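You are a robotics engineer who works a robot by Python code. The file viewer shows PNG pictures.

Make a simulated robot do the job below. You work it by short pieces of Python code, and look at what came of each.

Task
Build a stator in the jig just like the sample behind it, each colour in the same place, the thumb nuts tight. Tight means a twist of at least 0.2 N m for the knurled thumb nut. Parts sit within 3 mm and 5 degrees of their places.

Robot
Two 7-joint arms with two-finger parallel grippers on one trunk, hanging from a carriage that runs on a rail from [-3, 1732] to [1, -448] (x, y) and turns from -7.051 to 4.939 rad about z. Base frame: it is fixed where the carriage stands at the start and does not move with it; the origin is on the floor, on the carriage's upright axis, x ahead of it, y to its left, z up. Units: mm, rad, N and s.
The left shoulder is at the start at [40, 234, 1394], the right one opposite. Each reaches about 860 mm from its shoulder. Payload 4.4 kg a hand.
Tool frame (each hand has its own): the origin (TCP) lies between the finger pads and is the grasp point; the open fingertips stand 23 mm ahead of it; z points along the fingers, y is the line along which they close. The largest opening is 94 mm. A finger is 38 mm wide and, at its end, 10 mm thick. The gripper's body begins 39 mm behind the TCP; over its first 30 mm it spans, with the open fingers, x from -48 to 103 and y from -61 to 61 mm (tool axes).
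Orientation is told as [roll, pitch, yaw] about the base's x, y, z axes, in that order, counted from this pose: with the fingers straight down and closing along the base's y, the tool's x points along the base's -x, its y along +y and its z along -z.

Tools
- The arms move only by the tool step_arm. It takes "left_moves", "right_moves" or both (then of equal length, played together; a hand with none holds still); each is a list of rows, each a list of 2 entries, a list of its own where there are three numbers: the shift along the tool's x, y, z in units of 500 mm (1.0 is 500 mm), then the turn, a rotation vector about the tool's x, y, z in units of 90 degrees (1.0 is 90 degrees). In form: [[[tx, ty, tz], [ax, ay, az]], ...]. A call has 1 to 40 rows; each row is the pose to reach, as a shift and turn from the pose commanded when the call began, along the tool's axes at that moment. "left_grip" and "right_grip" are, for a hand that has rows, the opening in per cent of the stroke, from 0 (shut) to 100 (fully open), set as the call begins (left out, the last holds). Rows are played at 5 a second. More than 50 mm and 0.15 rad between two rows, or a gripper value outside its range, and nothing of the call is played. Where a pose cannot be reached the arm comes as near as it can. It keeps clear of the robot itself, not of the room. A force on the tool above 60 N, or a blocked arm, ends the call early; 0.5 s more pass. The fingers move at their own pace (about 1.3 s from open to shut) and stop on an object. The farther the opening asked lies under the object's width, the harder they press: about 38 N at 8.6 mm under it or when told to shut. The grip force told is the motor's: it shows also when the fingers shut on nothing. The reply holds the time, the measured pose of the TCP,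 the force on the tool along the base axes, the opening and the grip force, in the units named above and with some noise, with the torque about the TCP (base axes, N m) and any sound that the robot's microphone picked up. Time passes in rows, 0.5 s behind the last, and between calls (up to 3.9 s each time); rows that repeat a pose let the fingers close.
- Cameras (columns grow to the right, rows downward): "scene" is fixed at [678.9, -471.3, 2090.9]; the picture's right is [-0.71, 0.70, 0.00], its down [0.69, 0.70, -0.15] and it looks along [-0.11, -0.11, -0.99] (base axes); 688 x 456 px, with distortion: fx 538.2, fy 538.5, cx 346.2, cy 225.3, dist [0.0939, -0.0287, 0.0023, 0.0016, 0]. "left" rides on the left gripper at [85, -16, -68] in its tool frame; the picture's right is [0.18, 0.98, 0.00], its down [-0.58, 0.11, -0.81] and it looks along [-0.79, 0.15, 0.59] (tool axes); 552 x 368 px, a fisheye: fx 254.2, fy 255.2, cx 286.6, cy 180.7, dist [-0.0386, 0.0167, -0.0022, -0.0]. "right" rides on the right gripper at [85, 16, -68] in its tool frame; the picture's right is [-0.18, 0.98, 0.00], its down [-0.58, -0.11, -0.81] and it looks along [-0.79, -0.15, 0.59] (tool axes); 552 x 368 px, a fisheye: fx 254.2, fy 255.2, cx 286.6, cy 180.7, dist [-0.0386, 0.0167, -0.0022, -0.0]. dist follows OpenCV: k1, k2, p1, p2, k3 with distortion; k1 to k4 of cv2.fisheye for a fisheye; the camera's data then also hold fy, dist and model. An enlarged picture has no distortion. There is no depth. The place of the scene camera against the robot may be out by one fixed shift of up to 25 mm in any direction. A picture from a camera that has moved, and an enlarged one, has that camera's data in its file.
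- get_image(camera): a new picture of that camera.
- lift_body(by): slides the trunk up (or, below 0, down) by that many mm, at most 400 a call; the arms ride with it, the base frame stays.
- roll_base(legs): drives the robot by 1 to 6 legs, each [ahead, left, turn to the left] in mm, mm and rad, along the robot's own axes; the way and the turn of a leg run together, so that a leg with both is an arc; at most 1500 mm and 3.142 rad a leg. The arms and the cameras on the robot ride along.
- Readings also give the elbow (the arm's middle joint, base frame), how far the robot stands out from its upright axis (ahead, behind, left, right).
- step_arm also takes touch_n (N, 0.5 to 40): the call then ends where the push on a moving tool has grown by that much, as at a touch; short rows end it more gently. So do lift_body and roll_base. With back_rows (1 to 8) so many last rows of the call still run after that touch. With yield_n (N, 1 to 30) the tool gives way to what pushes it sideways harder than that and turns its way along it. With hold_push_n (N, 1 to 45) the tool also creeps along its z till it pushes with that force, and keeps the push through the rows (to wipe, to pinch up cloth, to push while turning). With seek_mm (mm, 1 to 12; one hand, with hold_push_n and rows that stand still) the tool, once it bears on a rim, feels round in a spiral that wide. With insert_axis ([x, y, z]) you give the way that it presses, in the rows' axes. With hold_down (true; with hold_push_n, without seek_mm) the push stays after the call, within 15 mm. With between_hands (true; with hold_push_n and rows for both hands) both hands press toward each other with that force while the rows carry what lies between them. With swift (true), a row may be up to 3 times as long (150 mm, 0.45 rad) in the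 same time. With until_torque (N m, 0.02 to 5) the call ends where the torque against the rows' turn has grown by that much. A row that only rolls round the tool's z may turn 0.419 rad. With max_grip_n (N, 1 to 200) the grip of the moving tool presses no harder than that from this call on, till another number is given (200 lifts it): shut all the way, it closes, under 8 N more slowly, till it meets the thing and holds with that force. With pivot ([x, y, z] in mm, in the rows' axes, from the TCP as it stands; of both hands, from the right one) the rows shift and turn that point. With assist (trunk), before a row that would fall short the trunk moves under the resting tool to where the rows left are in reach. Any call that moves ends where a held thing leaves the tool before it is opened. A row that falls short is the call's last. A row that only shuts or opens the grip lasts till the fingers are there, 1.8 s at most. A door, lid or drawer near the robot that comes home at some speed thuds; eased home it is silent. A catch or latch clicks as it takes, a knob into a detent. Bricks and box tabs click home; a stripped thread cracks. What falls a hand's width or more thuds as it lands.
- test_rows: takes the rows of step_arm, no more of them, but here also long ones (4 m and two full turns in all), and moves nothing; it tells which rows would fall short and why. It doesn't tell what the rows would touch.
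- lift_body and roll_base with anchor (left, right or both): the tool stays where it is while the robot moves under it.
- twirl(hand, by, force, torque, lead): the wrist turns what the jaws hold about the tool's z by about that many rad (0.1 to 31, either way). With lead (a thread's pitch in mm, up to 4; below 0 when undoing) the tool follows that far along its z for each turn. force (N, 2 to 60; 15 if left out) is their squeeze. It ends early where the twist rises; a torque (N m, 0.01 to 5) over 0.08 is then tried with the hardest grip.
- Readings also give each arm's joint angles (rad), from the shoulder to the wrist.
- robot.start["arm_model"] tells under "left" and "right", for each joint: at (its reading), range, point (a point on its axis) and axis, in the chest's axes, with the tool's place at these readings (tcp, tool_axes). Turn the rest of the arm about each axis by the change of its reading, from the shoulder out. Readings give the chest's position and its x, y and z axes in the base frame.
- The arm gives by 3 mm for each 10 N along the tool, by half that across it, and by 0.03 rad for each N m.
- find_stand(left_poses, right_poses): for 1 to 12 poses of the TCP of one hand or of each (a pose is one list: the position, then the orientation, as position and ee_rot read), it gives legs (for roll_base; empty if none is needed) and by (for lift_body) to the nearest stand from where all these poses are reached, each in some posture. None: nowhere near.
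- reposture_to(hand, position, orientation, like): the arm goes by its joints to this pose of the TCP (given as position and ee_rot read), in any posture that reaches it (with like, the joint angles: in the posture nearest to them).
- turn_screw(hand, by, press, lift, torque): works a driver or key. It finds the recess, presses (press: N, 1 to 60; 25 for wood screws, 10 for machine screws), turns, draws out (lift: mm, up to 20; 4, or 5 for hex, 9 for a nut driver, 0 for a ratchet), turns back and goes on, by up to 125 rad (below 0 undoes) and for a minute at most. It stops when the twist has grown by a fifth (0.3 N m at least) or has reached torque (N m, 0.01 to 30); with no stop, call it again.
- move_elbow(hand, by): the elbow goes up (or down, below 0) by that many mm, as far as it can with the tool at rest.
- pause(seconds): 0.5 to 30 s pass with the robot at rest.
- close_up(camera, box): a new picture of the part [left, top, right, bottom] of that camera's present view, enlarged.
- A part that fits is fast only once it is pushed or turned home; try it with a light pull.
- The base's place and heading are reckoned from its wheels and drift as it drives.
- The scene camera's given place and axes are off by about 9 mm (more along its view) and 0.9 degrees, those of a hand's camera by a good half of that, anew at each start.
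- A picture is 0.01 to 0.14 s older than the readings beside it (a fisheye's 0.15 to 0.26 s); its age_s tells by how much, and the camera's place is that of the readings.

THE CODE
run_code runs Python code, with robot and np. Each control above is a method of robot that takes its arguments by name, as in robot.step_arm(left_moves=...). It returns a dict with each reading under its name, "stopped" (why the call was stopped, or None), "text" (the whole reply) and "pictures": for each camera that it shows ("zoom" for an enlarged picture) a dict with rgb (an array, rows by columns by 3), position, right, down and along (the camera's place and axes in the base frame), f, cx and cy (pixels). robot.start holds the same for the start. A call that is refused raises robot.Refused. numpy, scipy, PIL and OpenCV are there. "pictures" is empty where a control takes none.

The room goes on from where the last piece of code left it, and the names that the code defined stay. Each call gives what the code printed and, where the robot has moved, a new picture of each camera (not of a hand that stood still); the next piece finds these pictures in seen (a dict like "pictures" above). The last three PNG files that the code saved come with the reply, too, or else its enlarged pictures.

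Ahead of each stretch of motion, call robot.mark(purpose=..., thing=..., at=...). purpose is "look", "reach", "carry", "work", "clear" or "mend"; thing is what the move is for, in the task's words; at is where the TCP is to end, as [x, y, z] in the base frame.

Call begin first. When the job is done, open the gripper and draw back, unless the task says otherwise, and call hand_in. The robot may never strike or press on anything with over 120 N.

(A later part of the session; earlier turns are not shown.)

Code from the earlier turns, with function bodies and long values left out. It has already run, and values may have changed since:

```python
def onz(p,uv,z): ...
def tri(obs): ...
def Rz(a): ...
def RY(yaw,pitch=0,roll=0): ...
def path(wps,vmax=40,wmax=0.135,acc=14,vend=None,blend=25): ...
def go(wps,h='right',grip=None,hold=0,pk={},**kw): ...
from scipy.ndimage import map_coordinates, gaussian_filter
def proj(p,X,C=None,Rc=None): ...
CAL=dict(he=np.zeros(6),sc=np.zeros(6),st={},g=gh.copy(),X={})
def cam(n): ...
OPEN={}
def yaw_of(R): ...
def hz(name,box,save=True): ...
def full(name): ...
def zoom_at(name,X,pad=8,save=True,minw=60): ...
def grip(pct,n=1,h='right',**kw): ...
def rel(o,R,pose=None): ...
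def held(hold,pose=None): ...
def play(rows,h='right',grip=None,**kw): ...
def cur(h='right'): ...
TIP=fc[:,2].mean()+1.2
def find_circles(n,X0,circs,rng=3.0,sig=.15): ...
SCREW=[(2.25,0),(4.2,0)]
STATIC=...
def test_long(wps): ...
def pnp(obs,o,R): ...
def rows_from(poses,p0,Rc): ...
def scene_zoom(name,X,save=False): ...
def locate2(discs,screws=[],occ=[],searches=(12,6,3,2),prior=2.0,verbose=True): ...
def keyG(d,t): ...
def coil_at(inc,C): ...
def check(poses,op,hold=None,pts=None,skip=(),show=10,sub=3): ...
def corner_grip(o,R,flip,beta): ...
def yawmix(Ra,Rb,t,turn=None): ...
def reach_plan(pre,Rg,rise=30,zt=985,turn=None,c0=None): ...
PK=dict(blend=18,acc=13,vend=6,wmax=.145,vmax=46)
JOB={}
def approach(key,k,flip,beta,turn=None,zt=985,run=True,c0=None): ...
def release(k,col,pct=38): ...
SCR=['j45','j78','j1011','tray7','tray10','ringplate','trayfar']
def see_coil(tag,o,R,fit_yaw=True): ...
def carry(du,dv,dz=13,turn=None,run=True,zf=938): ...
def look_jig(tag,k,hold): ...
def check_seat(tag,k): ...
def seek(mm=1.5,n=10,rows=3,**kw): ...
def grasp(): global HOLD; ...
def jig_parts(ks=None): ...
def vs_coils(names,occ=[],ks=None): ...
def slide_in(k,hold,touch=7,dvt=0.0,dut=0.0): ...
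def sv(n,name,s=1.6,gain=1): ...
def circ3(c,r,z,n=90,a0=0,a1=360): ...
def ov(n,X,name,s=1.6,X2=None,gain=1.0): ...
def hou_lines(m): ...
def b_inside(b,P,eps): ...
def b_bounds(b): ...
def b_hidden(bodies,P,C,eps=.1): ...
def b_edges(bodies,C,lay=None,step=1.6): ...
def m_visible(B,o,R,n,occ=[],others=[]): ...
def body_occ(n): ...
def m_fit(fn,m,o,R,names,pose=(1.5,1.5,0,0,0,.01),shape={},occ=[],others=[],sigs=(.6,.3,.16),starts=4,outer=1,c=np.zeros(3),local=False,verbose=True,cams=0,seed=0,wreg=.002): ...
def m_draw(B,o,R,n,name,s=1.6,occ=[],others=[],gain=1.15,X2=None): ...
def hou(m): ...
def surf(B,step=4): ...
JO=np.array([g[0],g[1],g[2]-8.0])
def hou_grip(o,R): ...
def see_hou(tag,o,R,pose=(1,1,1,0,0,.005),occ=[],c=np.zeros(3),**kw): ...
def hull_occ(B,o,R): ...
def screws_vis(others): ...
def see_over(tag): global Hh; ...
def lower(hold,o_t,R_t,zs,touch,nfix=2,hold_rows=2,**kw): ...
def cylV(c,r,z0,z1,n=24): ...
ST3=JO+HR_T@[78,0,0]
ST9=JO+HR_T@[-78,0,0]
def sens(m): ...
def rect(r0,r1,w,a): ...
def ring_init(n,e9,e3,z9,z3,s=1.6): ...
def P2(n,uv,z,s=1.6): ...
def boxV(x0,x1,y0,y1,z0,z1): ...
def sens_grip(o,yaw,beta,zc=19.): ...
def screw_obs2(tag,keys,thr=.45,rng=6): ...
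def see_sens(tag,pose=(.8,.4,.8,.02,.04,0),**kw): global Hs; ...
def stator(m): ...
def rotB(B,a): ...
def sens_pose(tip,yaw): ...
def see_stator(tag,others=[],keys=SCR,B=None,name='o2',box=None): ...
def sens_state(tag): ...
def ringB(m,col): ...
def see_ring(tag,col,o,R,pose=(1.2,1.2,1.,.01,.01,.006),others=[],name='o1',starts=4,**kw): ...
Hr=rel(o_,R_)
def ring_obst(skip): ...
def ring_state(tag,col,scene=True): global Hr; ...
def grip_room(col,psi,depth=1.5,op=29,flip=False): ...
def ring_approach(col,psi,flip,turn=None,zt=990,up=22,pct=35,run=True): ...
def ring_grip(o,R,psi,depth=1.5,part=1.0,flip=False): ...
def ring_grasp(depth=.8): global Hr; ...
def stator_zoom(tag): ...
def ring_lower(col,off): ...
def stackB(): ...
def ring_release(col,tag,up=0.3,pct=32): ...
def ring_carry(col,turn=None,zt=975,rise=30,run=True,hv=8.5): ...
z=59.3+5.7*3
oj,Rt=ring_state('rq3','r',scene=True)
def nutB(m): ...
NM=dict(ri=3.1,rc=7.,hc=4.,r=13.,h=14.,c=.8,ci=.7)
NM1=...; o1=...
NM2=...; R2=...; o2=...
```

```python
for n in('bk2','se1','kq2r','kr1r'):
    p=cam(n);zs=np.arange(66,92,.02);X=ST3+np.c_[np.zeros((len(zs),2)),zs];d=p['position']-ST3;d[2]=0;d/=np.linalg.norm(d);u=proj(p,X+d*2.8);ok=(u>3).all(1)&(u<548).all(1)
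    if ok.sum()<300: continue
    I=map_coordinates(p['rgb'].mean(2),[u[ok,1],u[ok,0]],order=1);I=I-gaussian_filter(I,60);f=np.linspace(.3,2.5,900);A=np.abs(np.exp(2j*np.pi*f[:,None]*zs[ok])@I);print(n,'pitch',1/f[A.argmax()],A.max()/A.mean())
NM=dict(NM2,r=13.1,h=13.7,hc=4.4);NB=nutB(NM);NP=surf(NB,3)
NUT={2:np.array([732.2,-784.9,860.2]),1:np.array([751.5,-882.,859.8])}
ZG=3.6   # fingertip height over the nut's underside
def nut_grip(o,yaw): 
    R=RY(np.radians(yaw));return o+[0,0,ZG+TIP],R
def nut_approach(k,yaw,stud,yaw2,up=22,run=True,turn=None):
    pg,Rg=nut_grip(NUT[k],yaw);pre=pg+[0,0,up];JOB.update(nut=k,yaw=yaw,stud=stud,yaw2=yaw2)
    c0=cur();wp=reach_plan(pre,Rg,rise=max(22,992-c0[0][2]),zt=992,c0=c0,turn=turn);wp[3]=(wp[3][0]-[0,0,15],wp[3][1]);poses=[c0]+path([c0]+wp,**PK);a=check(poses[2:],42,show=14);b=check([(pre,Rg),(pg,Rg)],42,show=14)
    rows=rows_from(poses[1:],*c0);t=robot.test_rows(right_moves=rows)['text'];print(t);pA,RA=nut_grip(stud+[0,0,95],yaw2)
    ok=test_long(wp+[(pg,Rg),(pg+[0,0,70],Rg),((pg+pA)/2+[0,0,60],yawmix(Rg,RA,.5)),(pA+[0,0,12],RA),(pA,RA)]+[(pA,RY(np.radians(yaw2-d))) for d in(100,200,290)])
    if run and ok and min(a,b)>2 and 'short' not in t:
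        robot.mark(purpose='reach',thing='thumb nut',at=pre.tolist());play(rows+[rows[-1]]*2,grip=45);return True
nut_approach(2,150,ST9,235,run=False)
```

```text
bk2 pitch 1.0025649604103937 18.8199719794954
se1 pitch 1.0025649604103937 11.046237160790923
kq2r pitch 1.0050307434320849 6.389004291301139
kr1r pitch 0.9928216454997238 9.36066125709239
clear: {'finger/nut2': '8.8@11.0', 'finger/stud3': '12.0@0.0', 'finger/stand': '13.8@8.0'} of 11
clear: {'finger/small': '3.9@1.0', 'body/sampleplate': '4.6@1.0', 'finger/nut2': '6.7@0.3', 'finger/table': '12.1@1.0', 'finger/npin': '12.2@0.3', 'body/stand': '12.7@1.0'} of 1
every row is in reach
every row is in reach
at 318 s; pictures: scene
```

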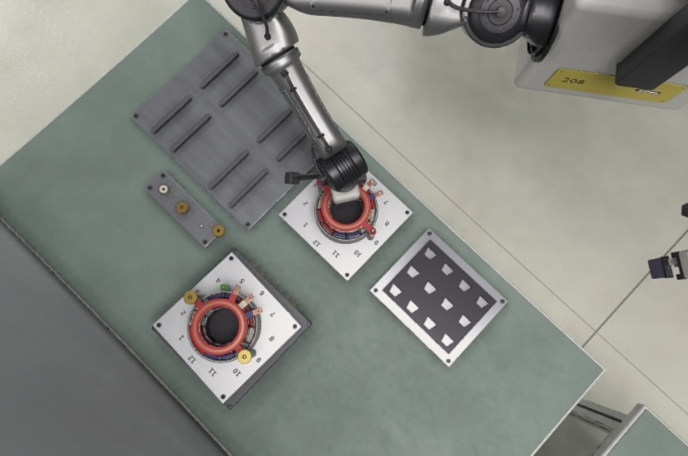

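```python
if nut_approach(2,112,ST9,235):
    so=screw_obs2('np1',['nt3']);
    if so: locate2([],so,searches=(2,),prior=1.5)
    zoom_at('np1a',NP+NUT[2],pad=14,save=False)
    o_,R_,_=m_fit(nutB,NM,NUT[2],np.eye(3),['np1a'],pose=(2,2,1.2,0,0,0),starts=6,wreg=.001);m_draw(NB,o_,R_,'np1a','o1')
```

```text
clear: {'finger/nut2': '8.8@11.0', 'finger/stud3': '12.0@0.0'} of 11
clear: {'finger/small': '3.9@1.0', 'finger/nut2': '7.3@0.3', 'finger/ringplate': '10.2@1.0', 'finger/table': '12.1@1.0', 'body/stand': '13.7@1.0'} of 1
every row is in reach
every row is in reach
t 321.4 stop: None | pos [730.9, -786.3, 908.2] rot [0.001, -0.001, 1.955] F [-0.1, 0.2, -0.5] T [-0.04, 0.0, 0.0] open 42.9 gf 0.1 
  q [1.007, 1.332, -1.536, 1.103, 1.696, -1.054, -1.618] elbow [450.4, -853.1, 1228.0] chest [0.7, -444.7, 1289.6]
   ["right joints allow a turn about the tool's z of: [4.538, -1.396]"]
  nt3 score 0.72 shift mm [0.31 2.27] [213.7   97.33]
station [ 0.43 -1.71 -1.21 -0.05  0.02 -0.04] +- [0.29 0.9  1.18] n [] 1 med 0.02
score [0.674, 0.674, 0.673, 0.673] [0.68] moved [-0.02 -0.96  1.05] [0. 0. 0.] o [ 732.18 -785.86  861.25] rpy [0. 0. 0.] {}
at 321 s; pictures: scene, right, o1.png
```

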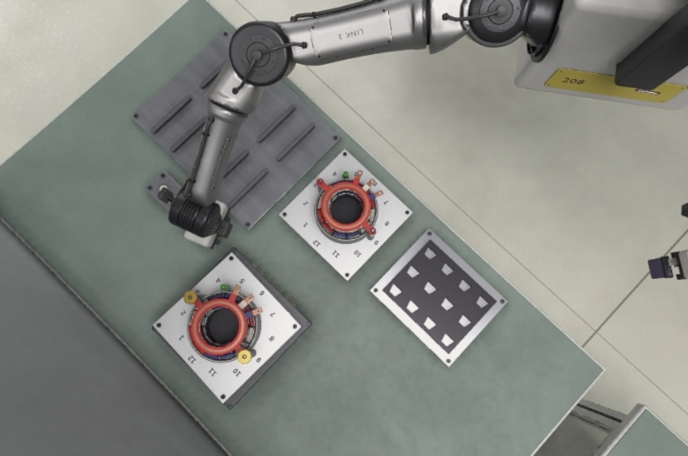

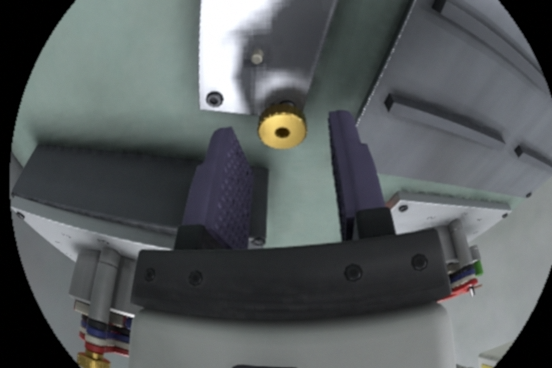

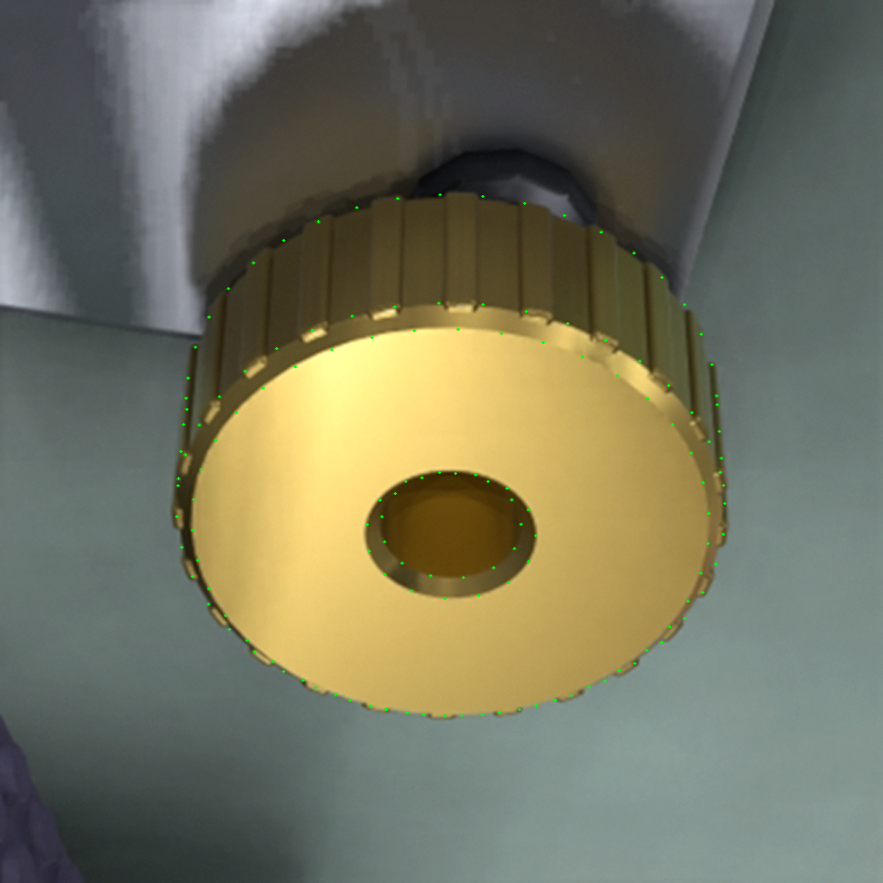

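```python
XN=-0.5
def nut_grip(o,yaw):
    R=RY(np.radians(yaw));return o+[0,0,ZG+TIP]-R[:,0]*XN,R
def see_nut(tag,pose=(1,1,1,0,0,0),thin=True,others=[],name='o1'):
    global Hn
    p0,Rt=cur();o,R=held(Hn,(p0,Rt));zoom_at(tag,NP@R.T+o,pad=12,save=False)
    if thin: OPEN[tag]=OPEN[tag]+3
    o,R,_=m_fit(nutB,NM,o,R,[tag],pose=pose,starts=5,wreg=.001,c=np.array([0,0,9.]),others=others);m_draw(NB,o,R,tag,name,others=others);Hn=rel(o,R,(p0,Rt));print('nut in tool',Hn[0],'axis',Hn[1][:,2]);return o,R
def nut_grasp(o_):
    global Hn
    pg,Rg=nut_grip(o_,JOB['yaw']);Hn=rel(o_,np.eye(3),(pg,Rg));robot.mark(purpose='reach',thing='thumb nut',at=pg.tolist())
    r=go([(pg,Rg)],pk=dict(acc=5,vend=3,vmax=5),touch_n=5,hold=1);see_nut('n%dp2'%JOB['nut'],name='o2')
    if r['stopped'] or abs(Hn[0][0]-XN)>.9 or abs(Hn[0][1])>1.5 or abs(Hn[0][2]-ZG-TIP)>1.6: print('off');return False
    r=grip(0);see_nut('n%dp3'%JOB['nut'],pose=(.8,.8,.8,.02,.02,0));return 23<r['right_opening']<27
ok=nut_grasp(o_);print(ok)
```

```text
t 322.8 stop: None | pos [732.9, -785.0, 884.6] rot [0.001, -0.001, 1.953] F [-1.0, -0.6, 0.2] T [-0.01, -0.04, 0.0] open 42.9 gf 0.0 
  q [0.967, 1.288, -1.534, 1.042, 1.717, -1.019, -1.644] elbow [457.5, -841.7, 1213.9] chest [0.6, -444.7, 1289.6]
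   ["right joints allow a turn about the tool's z of: [4.538, -1.222]"]
score [0.614, 0.613, 0.613, 0.613] [0.62] moved [-0.55  0.35 -1.33] [0. 0. 0.] o [ 731.63 -783.28  860.86] rpy [ 0.22 -0.01 -0.04] {} 
nut in tool [-1.02  0.38 25.86] axis [ 0. -0. -1.]
t 324.0 stop: None | pos [733.5, -782.9, 886.6] rot [-0.004, 0.005, 1.952] F [-0.2, -0.2, 0.6] T [-0.01, -0.01, 0.01] open 23.7 gf 37.7 
  q [0.969, 1.288, -1.536, 1.047, 1.707, -1.016, -1.634] elbow [457.5, -841.7, 1213.9] chest [0.6, -444.8, 1289.6]
   ["right joints allow a turn about the tool's z of: [4.538, -1.222]"]
score [0.613, 0.613, 0.613, 0.613] [0.61] moved [ 0.12 -0.08  1.1 ] [-0.37  0.25  0.  ] o [ 731.31 -782.55  861.1 ] rpy [-0.49  0.02 -0.07] {} 
nut in tool [-0.87  0.36 24.76] axis [-0.   -0.01 -1.  ]
True
at 324 s; pictures: scene, right, o2.png, o1.png
```

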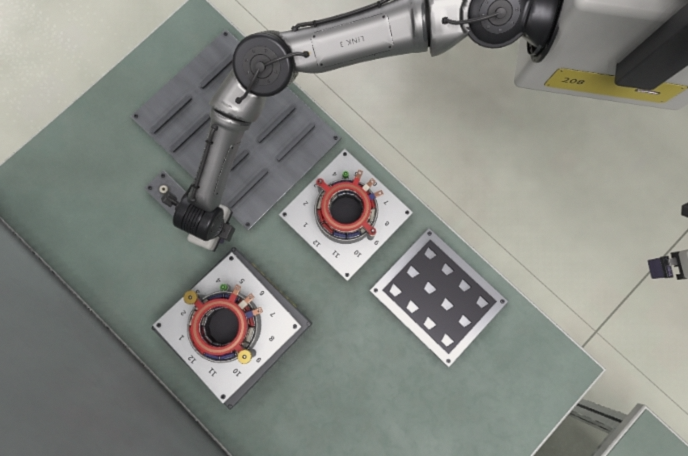

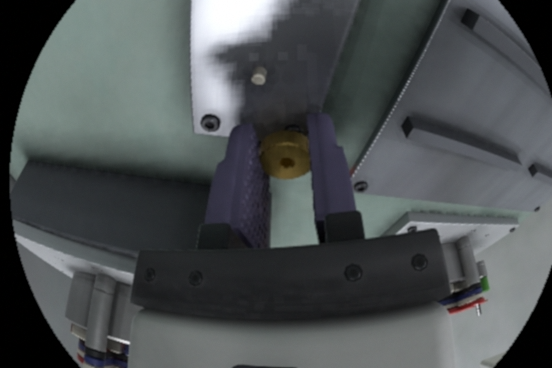

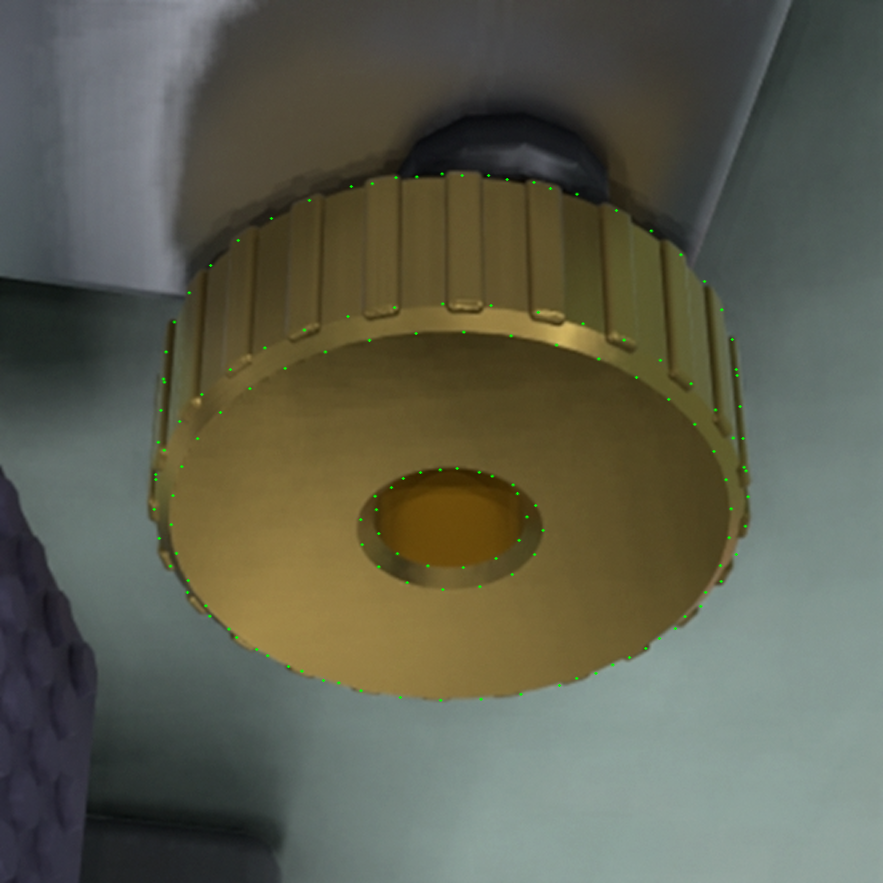

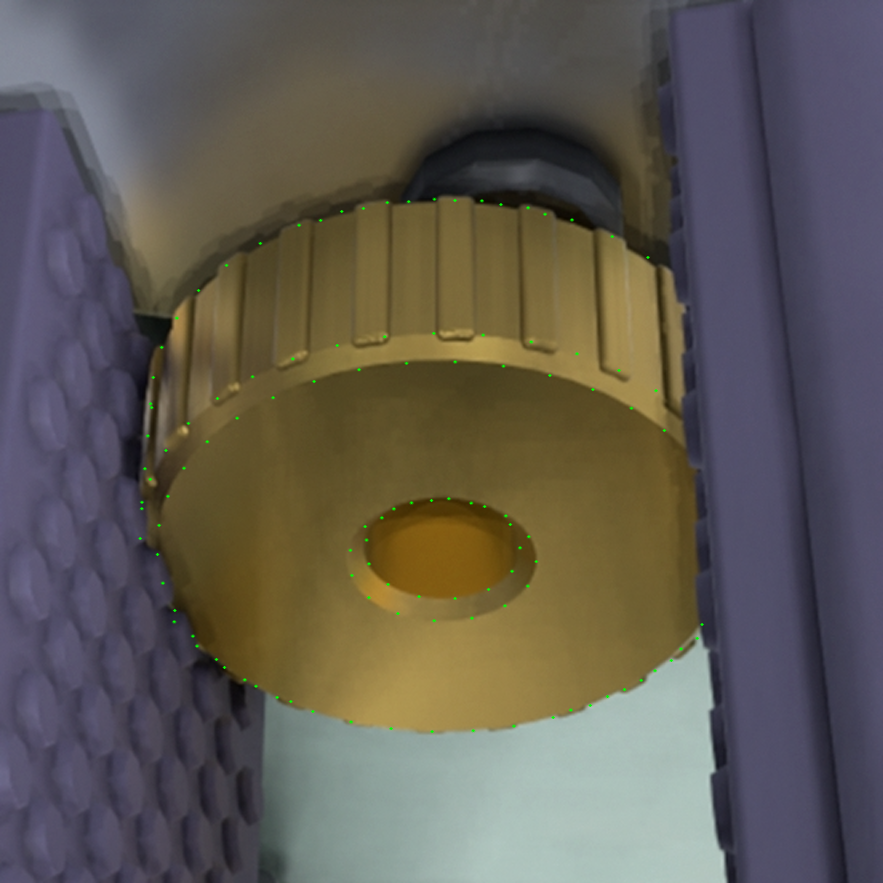

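```python
scene_zoom('sX',np.array([640,-730,862.]))
for k,X in(('rp3',np.array([677.,-751.4,860.4])),('j12',np.array([601.1,-706.7,865.2]))):
    uv,s,pm=find_circles('sX',X,SCREW,rng=3);CAL['X'][k]=np.ravel(onz(cam('sX'),uv,X[2]));print(k,s,CAL['X'][k])
so=screw_obs2('n2p4',['nt3','rp3','j12','j45'],rng=4);locate2([],so,searches=(2,),prior=2.5)
zoom_at('n2p4a',NP+NUT[2],pad=12,save=False);OPEN['n2p4a']+=3
o_,R_,_=m_fit(nutB,NM,NUT[2],np.eye(3),['n2p4a'],pose=(2,2,2,0,0,0),starts=6,wreg=.0005);print(rel(o_,R_)[0])
p=cam('n2p4a');top=o_+[0,0,NM['h']];d=top-p['position']
for zt in(873.5,874):
    t=p['position']+d*(zt-p['position'][2])/d[2];print(zt,t,'scale',np.linalg.norm(t-p['position'])/np.linalg.norm(d),rel(t,R_)[0])
uv,s,pm=find_circles('sNu',np.array([732.2,-785,873.6]),[(12.3,0),(4.05,0)],rng=3);print('scene ray',np.ravel(onz(cam('sNu'),uv,873.6)),tri([(cam('sNu'),uv),(p,proj(p,top)[0])]))
```

```text
rp3 0.6659281149875547 [ 676.32 -751.55  860.4 ]
j12 0.7111588646344841 [ 601.17 -706.91  865.2 ]
  nt3 score 0.70 shift mm [1.65 2.51] [206.62 120.63]
  rp3 score 0.73 shift mm [0.93 0.48] [360.08 188.44]
  j12 score 0.55 shift mm [0.65 1.44] [412.11 229.61]
  j45 score 0.66 shift mm [-0.13  0.74] [512.64 230.34]
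station [ 1.67 -1.93 -0.27 -0.04  0.42 -1.82] +- [0.11 0.2  0.19] n [] 4 med 0.12
score [0.613, 0.613, 0.613, 0.613] [0.61] moved [0.75 0.65 0.56] [0. 0. 0.] o [ 732.95 -784.25  860.76] rpy [0. 0. 0.] {} 
[-1.09  0.28 24.82]
873.5 [ 732.73 -783.14  873.5 ] scale 1.012402080306344 [-2.16  0.04 12.08]
874 [ 732.84 -783.72  874.  ] scale 1.0059631418393467 [-1.58  0.15 11.59]
scene ray [ 732.47 -784.93  873.6 ] (array([ 732.71, -784.58,  874.71]), [np.float64(0.2982608378432637), np.float64(0.2982608378434326)])
at 324 s; pictures: 1812_zoom.png, 1814_zoom.png, 1816_zoom.png
```

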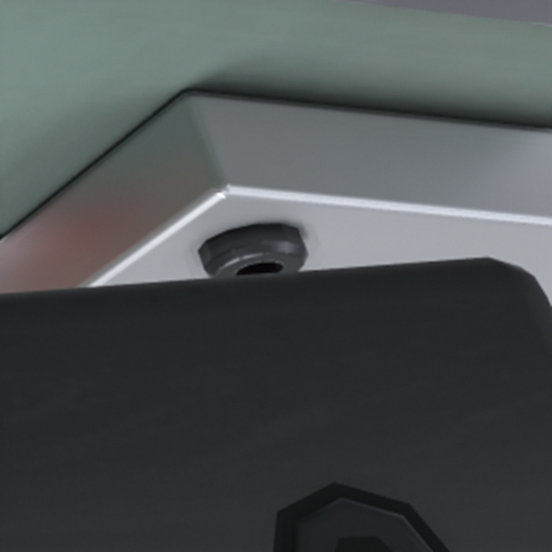

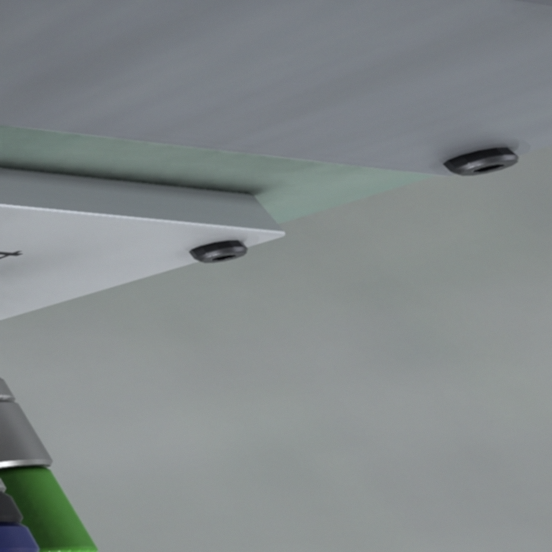

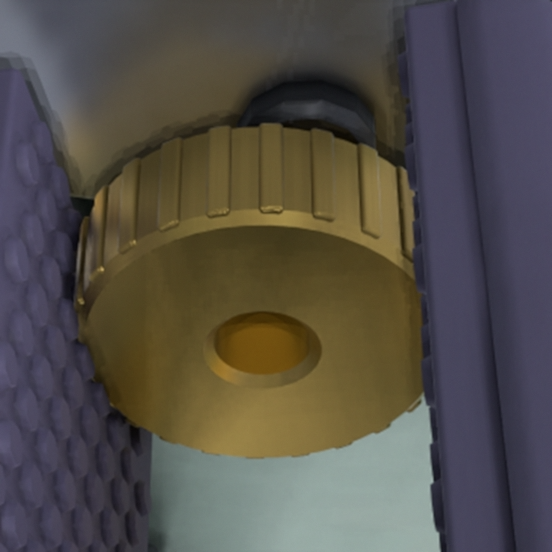

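```python
import inspect
print(cur())
print(Hn)
print(PK)
```

```text
(array([ 733.53, -785.1 ,  885.59]), array([[ 0.37, -0.93,  0.  ],
       [-0.93, -0.37, -0.  ],
       [ 0.  , -0.  , -1.  ]]))
(array([-0.87,  0.36, 24.76]), array([[ 0.37, -0.93, -0.  ],
       [-0.93, -0.37, -0.01],
       [ 0.  ,  0.01, -1.  ]]))
{'blend': 18, 'acc': 13, 'vend': 6, 'wmax': 0.145, 'vmax': 46}
at 324 s; pictures: none, as the robot has not moved
```

```python
print(STATIC.keys()); print(SCR.keys() if isinstance(SCR,dict) else SCR)
from PIL import Image
r=robot.get_image(camera='right'); Image.fromarray(r['pictures']['right']['rgb']).save('o1.png')
r=robot.get_image(camera='scene'); Image.fromarray(r['pictures']['scene']['rgb']).save('o2.png')
```

```text
dict_keys(['table', 'plate', 'disc', 'pin3', 'pin9', 'trayrim', 'tray', 'stand', 'sampleplate', 'sample', 'housing', 'boss3', 'boss9', 'stud3', 'stud9', 'lug', 'ringplate', 'small', 'holder', 'nut1', 'nut2', 'npin', 'rib00', 'rib01', 'rib10', 'rib11', 'rib20', 'rib21', 'rib30', 'rib31', 'rs0', 'rs1', 'rs2', 'rs3', 'sensor', 'js12', 'Rk0', 'Rk2', 'Rk3', 'Rk4', 'Rk5', 'Rb0', 'Rb2', 'Rb3', 'Rb4', 'Rb5', 'Rb6', 'Rb7', 'Rw0', 'Rw2', 'Rw3', 'Rw4', 'Rw5', 'Rw6', 'Rw7', 'Rr0', 'Rr2', 'Rr3', 'Rr4', 'Rr5', 'Rr6', 'Rr7'])
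['j45', 'j78', 'j1011', 'tray7', 'tray10', 'ringplate', 'trayfar']
at 324 s; pictures: o1.png, o2.png
```

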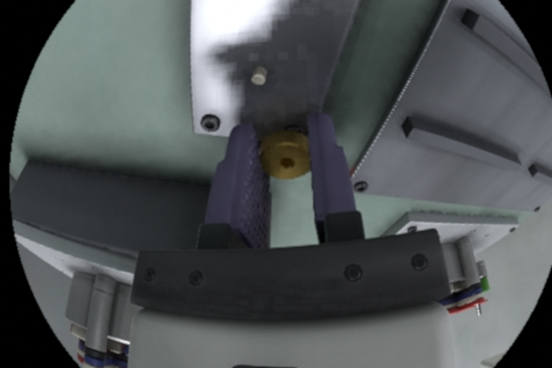

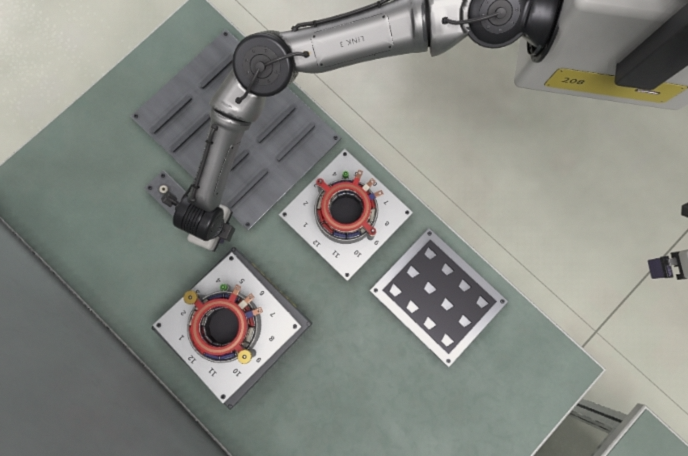

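```python
def nut_over(stud,h,yaw):
    R=RY(np.radians(yaw)); o=stud+[0,0,95+h]
    return o-R@Hn[0],R
c0=cur();pA,RA=nut_over(ST9,11,235)
print(pA,yaw_of(c0[1]),NP.shape)
up=c0[0]+[0,0,35]
mid1=np.array([690,-775,985.]);mid2=np.array([pA[0]+45,pA[1]-50,1012.])
wp=[(up,c0[1]),(mid1,yawmix(c0[1],RA,.15)),(mid2,yawmix(c0[1],RA,.86)),(pA+[0,0,10],RA),(pA,RA)]
poses=[c0]+path([c0]+wp,**PK)
print(len(poses));check(poses,24,hold=Hn,pts=NP,skip=('nut2',),show=25)
rows=rows_from(poses[1:],*c0);print(robot.test_rows(right_moves=rows)['text'])
for p,R in poses: print(p.round(0),round(np.degrees(yaw_of(R))))
```

```text
[ 501.24 -527.84  993.82] [ -0.15   0.19 111.83] (310, 3)
22
clear: {'load/small': '0.9@0.0', 'finger/small': '4.7@0.0', 'load/table': '9.1@0.0', 'load/stud9': '10.8@21.0', 'finger/table': '12.8@0.0', 'body/stand': '14.0@0.0', 'finger/stud9': '14.7@21.0', 'body/sampleplate': '17.0@0.0', 'finger/npin': '18.0@0.3', 'finger/ringplate': '19.9@0.0', 'load/Rr3': '24.5@21.0', 'load/Rr2': '24.6@21.0'} of 21
every row is in reach
Traceback (most recent call last):
  File "code212", line 12, in <module>
    for p,R in poses: print(p.round(0),round(np.degrees(yaw_of(R))))
                                       ~~~~~^^^^^^^^^^^^^^^^^^^^^^^
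TypeError: type numpy.ndarray doesn't define __round__ method
at 324 s; pictures: scene
```

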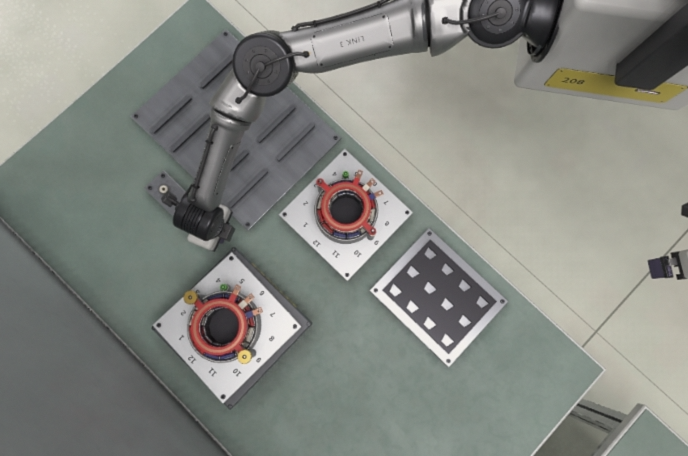

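```python
robot.mark(purpose='carry',thing='thumb nut',at=pA.tolist())
r=play(rows+[rows[-1]]*2)
STATIC.pop('nut2',None)
print(cur()[0]-pA)
see_nut('n2s1',pose=(.8,.8,.8,.02,.02,0))
```

```text
t 328.7 stop: None | pos [498.2, -526.4, 993.9] rot [0.0, 0.002, -2.178] F [1.2, -0.1, 0.8] T [-0.02, 0.02, 0.0] open 23.7 gf 38.0 
  q [1.059, 1.307, -1.445, 2.218, 1.239, -1.358, -2.566] elbow [459.2, -843.4, 1235.5] chest [2.1, -444.3, 1294.9]
   ["right joints allow a turn about the tool's z of: [5.585, -0.349]"]
[-2.91  0.63  0.65]
score [0.692, 0.692, 0.69, 0.69] [0.69] moved [-0.53 -0.44 -0.57] [-0.48  0.51  0.  ] o [ 497.47 -528.61  969.14] rpy [  0.37   0.27 123.29] {} 
nut in tool [-1.63  0.14 25.32] axis [ 0.01 -0.   -1.  ]
at 329 s; pictures: scene, right, o1.png
```

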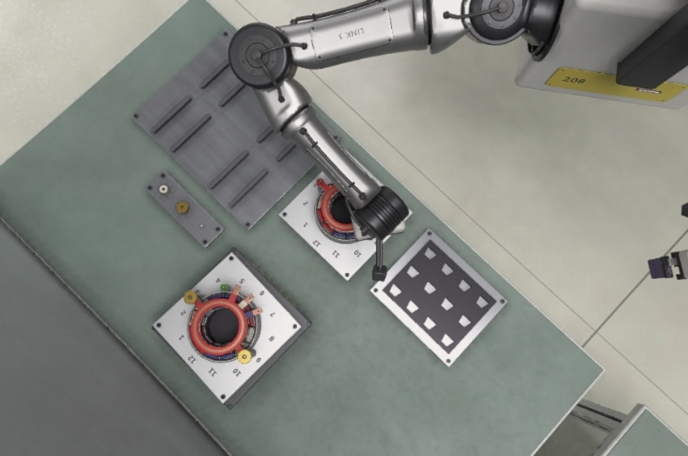

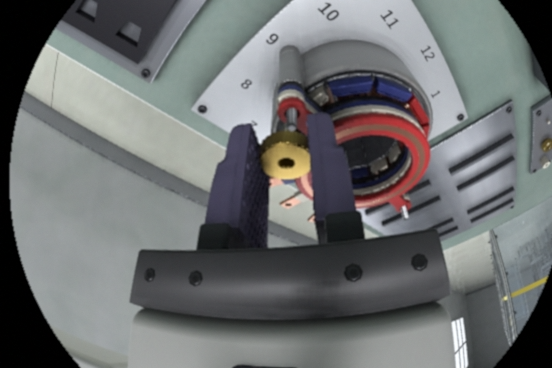

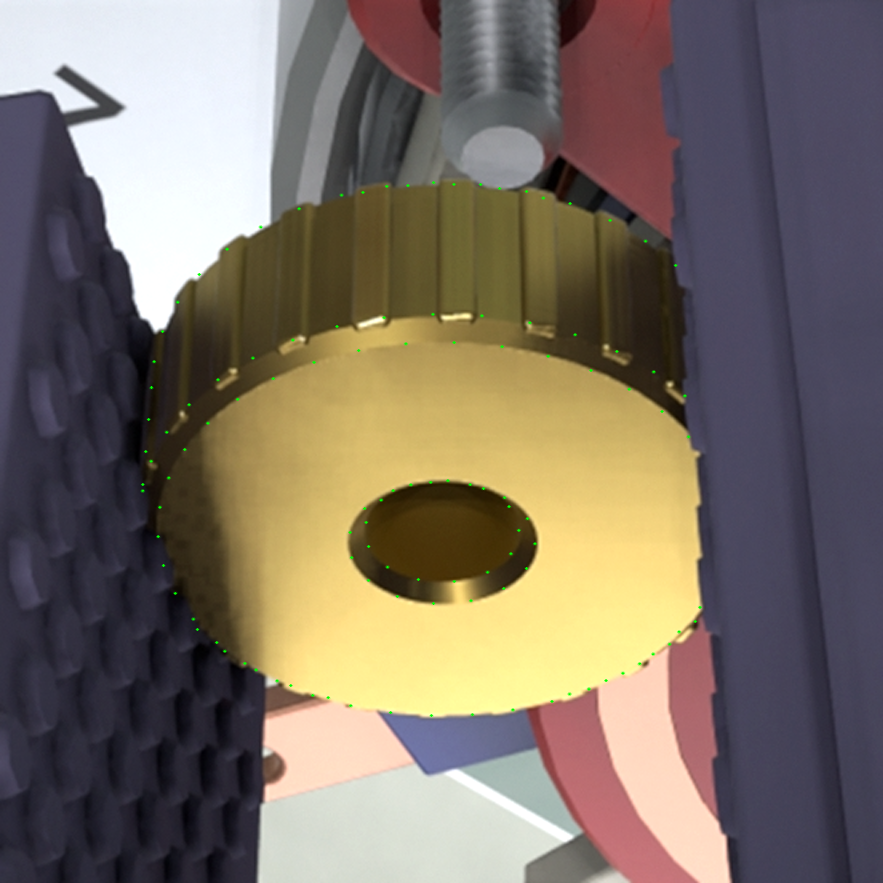

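```python
print(NM)
print({k:CAL['X'][k].round(1) for k in CAL['X']})
p=cam(full('n2s_f'))
for k in CAL['X']:
    print(k,proj(p,CAL['X'][k])[0].round(0))
```

```text
{'ri': np.float64(3.3562089260873798), 'rc': np.float64(6.995408475194702), 'hc': 4.4, 'r': 13.1, 'h': 13.7, 'c': np.float64(0.7914467373466838), 'ci': np.float64(0.6928710931558458)}
{'j78': array([ 400.7, -506.8,  865. ]), 'j1011': array([ 601.1, -506.5,  865.1]), 'j45': array([ 401.1, -706.8,  865.8]), 'tray10': array([ 581.1, -436.3,  863. ]), 'stand': array([ 735.7, -491.5,  911.3]), 'pin9': array([ 500.7, -528.8,  875. ]), 'pin3': array([ 501.2, -684.5,  874.2]), 'ringplate': array([ 386.1, -751.4,  860.3]), 'trayfar': array([ 400.7, -215.6,  862.6]), 'nt1': array([ 731.3, -971.6,  862.6]), 'holder': array([ 751.6, -941.6,  876.1]), 'nut1': array([ 751.4, -881.8,  873.5]), 'sensor': array([  779.9, -1008.8,   884.6]), 'stud1': array([ 690.7, -320.7,  946. ]), 'stud2': array([ 846.6, -325.8,  946.4]), 'lug': array([ 821.4, -379.4,  898.3]), 'tray7': array([ 400.5, -436.8,  862.7]), 'nt1s': array([ 731.6, -972.1,  862.6]), 'nt2': array([ 771.7, -972.1,  862.6]), 'nt3': array([ 771.5, -792.1,  862.6]), 'rp2': array([  676.6, -1121.5,   860.4]), 'rp3': array([ 676.3, -751.5,  860.4]), 'j12': array([ 601.2, -706.9,  865.2])}
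j78 [202. 109.]
j1011 [367. -42.]
j45 [330. 190.]
tray10 [275. -92.]
stand [ 520. -123.]
pin9 [289.  58.]
pin3 [386. 153.]
ringplate [339. 203.]
trayfar [ 4. -8.]
nt1 [534. 171.]
holder [546. 164.]
nut1 [548. 146.]
sensor [554. 177.]
stud1 [ 257. -306.]
stud2 [ 467. -306.]
lug [ 475. -250.]
tray7 [145.  73.]
nt1s [534. 171.]
nt2 [549. 162.]
nt3 [556. 101.]
rp2 [512. 207.]
rp3 [510. 110.]
j12 [461. 117.]
at 329 s; pictures: none, as the robot has not moved
```

```python
so=screw_obs2('n2s',['j78','j12','tray7'],rng=7)
locate2([],so,searches=(2,),prior=2.5)
B=stackB()
o,R=held(Hn)
X=np.vstack([circ3(JO,66,JO[2]+80,24),circ3(JO,72,JO[2]+10,24),ST9+[0,0,95],ST9+[12,0,0],ST9+[0,12,0]])
zoom_at('n2st',X,pad=8,save=False)
oj,Rj,_=m_fit(lambda m:B,{},JO,np.eye(3),['n2st'],pose=(.8,.8,.8,0,0,.003),others=[(NB,o,R)])
m_draw(B,oj,Rj,'n2st','o1',others=[(NB,o,R)])
print('stud tip',oj+Rj@[0,78,95],'nut',held(Hn)[0],cur()[0])
zoom_at('n2stud',np.array([ST9+[0,0,95],ST9+[0,0,75]]),pad=10,save=False)
m_draw(B,oj,Rj,'n2stud','o2',others=[(NB,o,R)])
```

```text
j78 score 0.72 shift mm [0.38 1.77] [201.75 108.93]
  j12 score 0.71 shift mm [0.2  1.49] [460.98 117.31]
  tray7 score 0.68 shift mm [0.23 1.76] [144.87  72.76]
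station [ 0.5   0.96 -1.29 -0.47 -0.43 -0.38] +- [0.25 0.2  0.16] n [] 3 med 0.07
score [0.51, 0.51, 0.51, 0.51] [0.51] moved [0.35 0.52 0.57] [0.   0.   0.05] o [ 501.43 -606.23  863.64] rpy [0.   0.   0.05] {} 
stud tip [ 501.36 -528.23  958.64] nut [ 497.97 -527.66  967.85] [ 498.82 -526.24  993.18]
at 329 s; pictures: o1.png, o2.png
```

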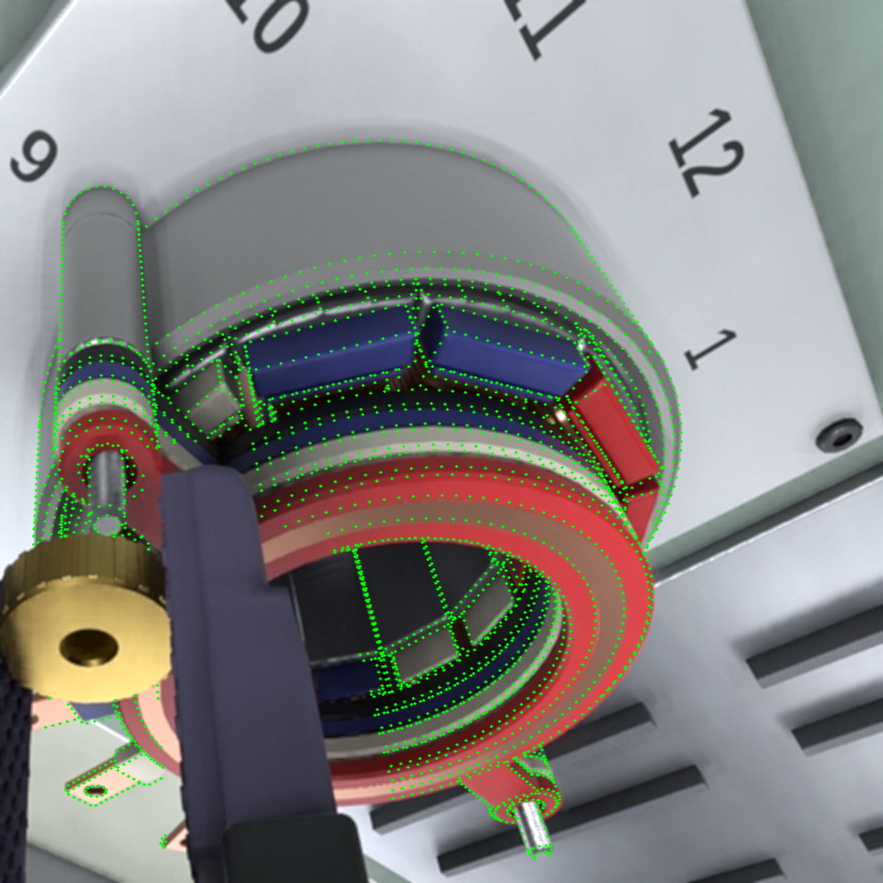

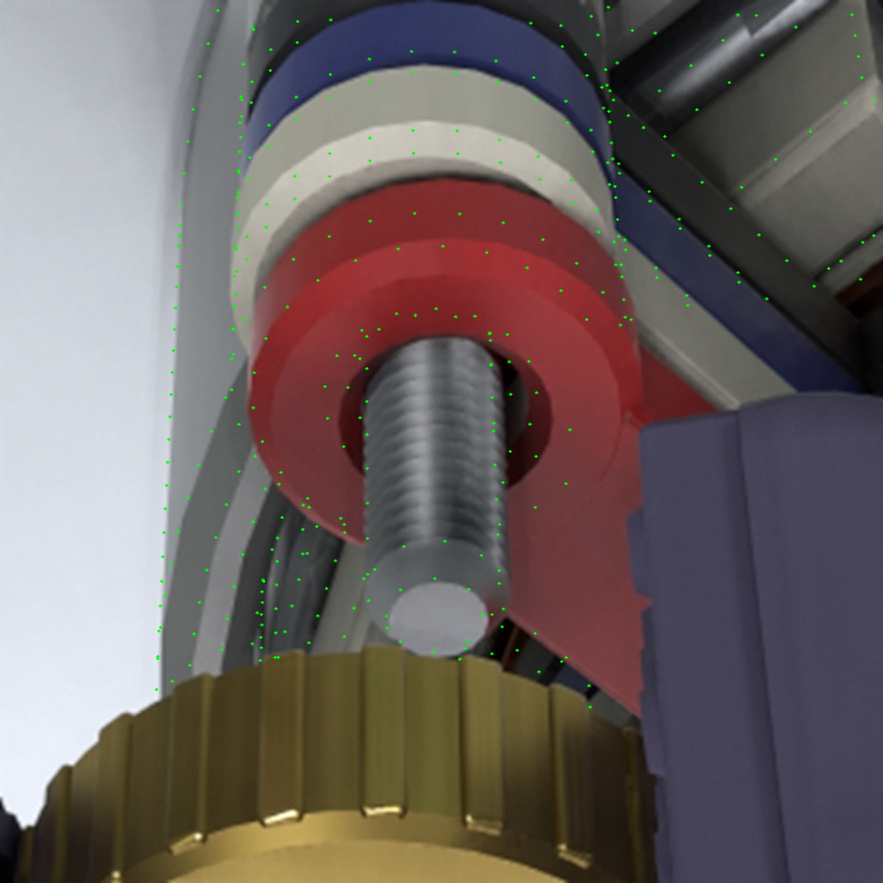

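```python
p=cam('n2stud');print(p['rgb'].shape)
def ray_z(p,uv,z):
    from scipy.optimize import least_squares
    s=least_squares(lambda x:proj(p,np.array([x[0],x[1],z]))[0]-uv,ST9[:2]);return np.r_[s.x,z]
k=p['rgb'].shape[0]/883
print(ray_z(p,np.array([439,619])*k,958.64), ray_z(p,np.array([439,619])*k,958.1))
Hn=(np.array([-1.25,.2,25.05]),Hn[1]);print(held(Hn))
```

```text
(552, 552, 3)
[ 501.29 -528.57  958.64] [ 500.96 -528.92  958.1 ]
(array([ 498.24, -527.37,  968.13]), array([[-0.55, -0.84,  0.  ],
       [ 0.84, -0.55,  0.01],
       [-0.01,  0.01,  1.  ]]))
at 329 s; pictures: none, as the robot has not moved
```

```python
tip=np.array([501.3,-528.45,958.6])
Hn=(Hn[0],RY(np.radians(235)).T@Rz(np.radians(123.2)) if False else Hn[1])
c=cur();oh,Rh=held(Hn,c)
# keep the tool vertical
RA=RY(np.radians(235));Rt=RA@Hn[1]
robot.mark(purpose='carry',thing='thumb nut',at=(tip-RA@Hn[0]).tolist())
r=lower(Hn,tip,Rt,[7.5,5.5,4,2.8,1.8,.9,0,-.8,-1.6,-2.4],3,nfix=3,hold_rows=2)
print(held(Hn)[0]-tip)
hz('n2s2',[226,60,346,180],True)
```

```text
t 331.6 stop: stopped in row 12 (right hand): the force on the tool changed by as much as was asked; the commanded pose now lies on the row's line, as far along as the tool got | pos [502.4, -528.2, 983.1] rot [0.0, 0.002, -2.178] F [0.8, 0.6, 0.0] T [0.02, -0.02, -0.01] open 23.2 gf 37.8 
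  q [1.042, 1.3, -1.454, 2.194, 1.222, -1.335, -2.574] elbow [459.1, -840.9, 1232.3] chest [2.1, -444.3, 1294.9]
   ["right joints allow a turn about the tool's z of: [5.585, -0.349]", "stopped in row 12 (right hand): the force on the tool changed by as much as was asked; the commanded pose now lies on the row's line, as far along as the tool got"]
[-0.2  -0.52  0.03]
at 332 s; pictures: scene, right, n2s2.png
```

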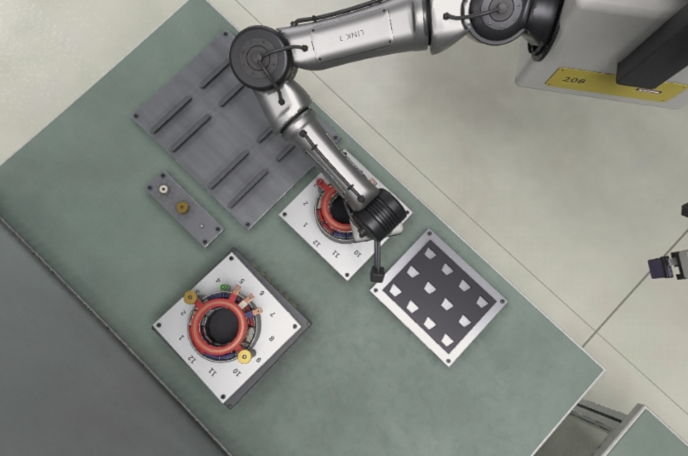

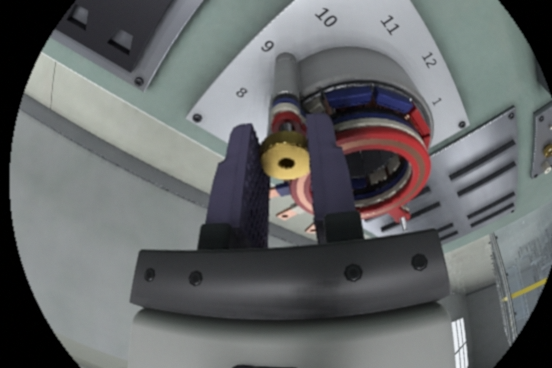

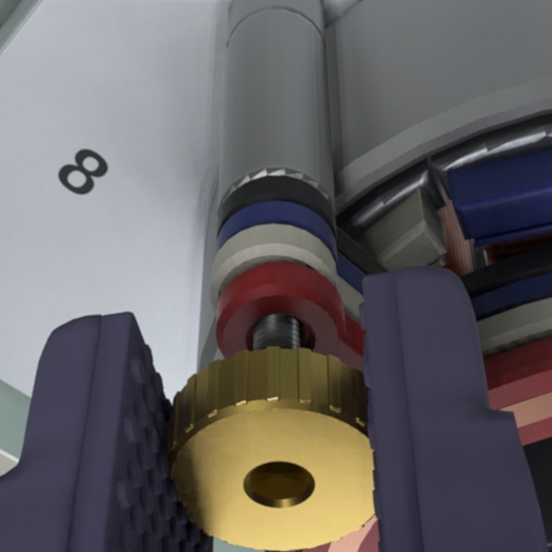

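```python
def nut_vs_stud(tag,sy,keys=['j78','j12','tray7','j45','j1011','tray10','ringplate'],fitnut=True):
    o,R=held(Hn)
    pc=cam(robot.get_image(camera='right')['pictures']['right'])
    vis=[]
    B=stackB()
    for k in keys:
        X=CAL['X'][k]+np.array([[0,0,0],[6,0,0],[-6,0,0],[0,6,0],[0,-6,0]]);u=proj(pc,X)[0]
        if 20<u[0]<535 and 6<u[1]<235 and not (195<u[0]<365 and u[1]>112) and not b_hidden(B,X-JO,pc['position']-JO).any(): vis.append(k)
    so=screw_obs2(tag,vis,rng=7)
    if len(so)>=2: locate2([],so,searches=(2,),prior=2.5)
    o,R=held(Hn)
    X=np.vstack([circ3(JO,66,JO[2]+80,24),circ3(JO,72,JO[2]+10,24),JO+[0,sy*90,0],JO+[0,sy*90,95]]);u=proj(pc,X);ok=(u[:,1]>5)&(u[:,1]<245)&(u[:,0]>30)&(u[:,0]<520)
    zoom_at(tag+'st',X[ok],pad=8,save=False)
    oj,Rj,_=m_fit(lambda m:B,{},JO,np.eye(3),[tag+'st'],pose=(.8,.8,.8,0,0,.003),others=[(NB,o,R)])
    m_draw(B,oj,Rj,tag+'st','o2',others=[(NB,o,R)])
    t=oj+Rj@[0,78*sy,95]
    zoom_at(tag+'n',NP@R.T+o,pad=12,save=False);OPEN[tag+'n']+=3
    on,Rn,_=m_fit(nutB,NM,o,R,[tag+'n'],pose=(.8,.8,.8,.02,.02,0),starts=5,wreg=.001,c=np.array([0,0,9.]));m_draw(NB,on,Rn,tag+'n','o1')
    c=cur();print('stud tip',t,'nut(Hn)-tip',o-t,'nut(fit)-tip',on-t,'| stud tip in tool',c[1].T@(t-c[0]),'nut in tool',c[1].T@(on-c[0]))
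    return t,on,Rn
t,on,Rn=nut_vs_stud('n2s3',1)
```

```text
j12 score 0.71 shift mm [0.07 1.65] [462.62 124.51]
  tray7 score 0.68 shift mm [-0.33  1.22] [138.43  81.53]
station [ 0.58  0.36 -1.39  0.38  0.25  0.7 ] +- [0.26 0.24 0.17] n [] 2 med 0.05
score [0.502, 0.502, 0.502, 0.502] [0.5] moved [0.29 0.26 0.45] [0.   0.   0.03] o [ 501.37 -606.49  863.51] rpy [0.   0.   0.03] {} 
score [0.672, 0.671, 0.67, 0.67] [0.67] moved [-0.48 -0.68 -0.54] [-0.13  0.27  0.  ] o [ 501.15 -529.3   956.7 ] rpy [  0.47   0.24 123.21] {} 
stud tip [ 501.33 -528.49  958.51] nut(Hn)-tip [ 0.34 -0.11 -1.27] nut(fit)-tip [-0.18 -0.81 -1.81] | stud tip in tool [-1.35 -0.14 23.78] nut in tool [-2.12  0.17 25.59]
at 332 s; pictures: o2.png, o1.png
```

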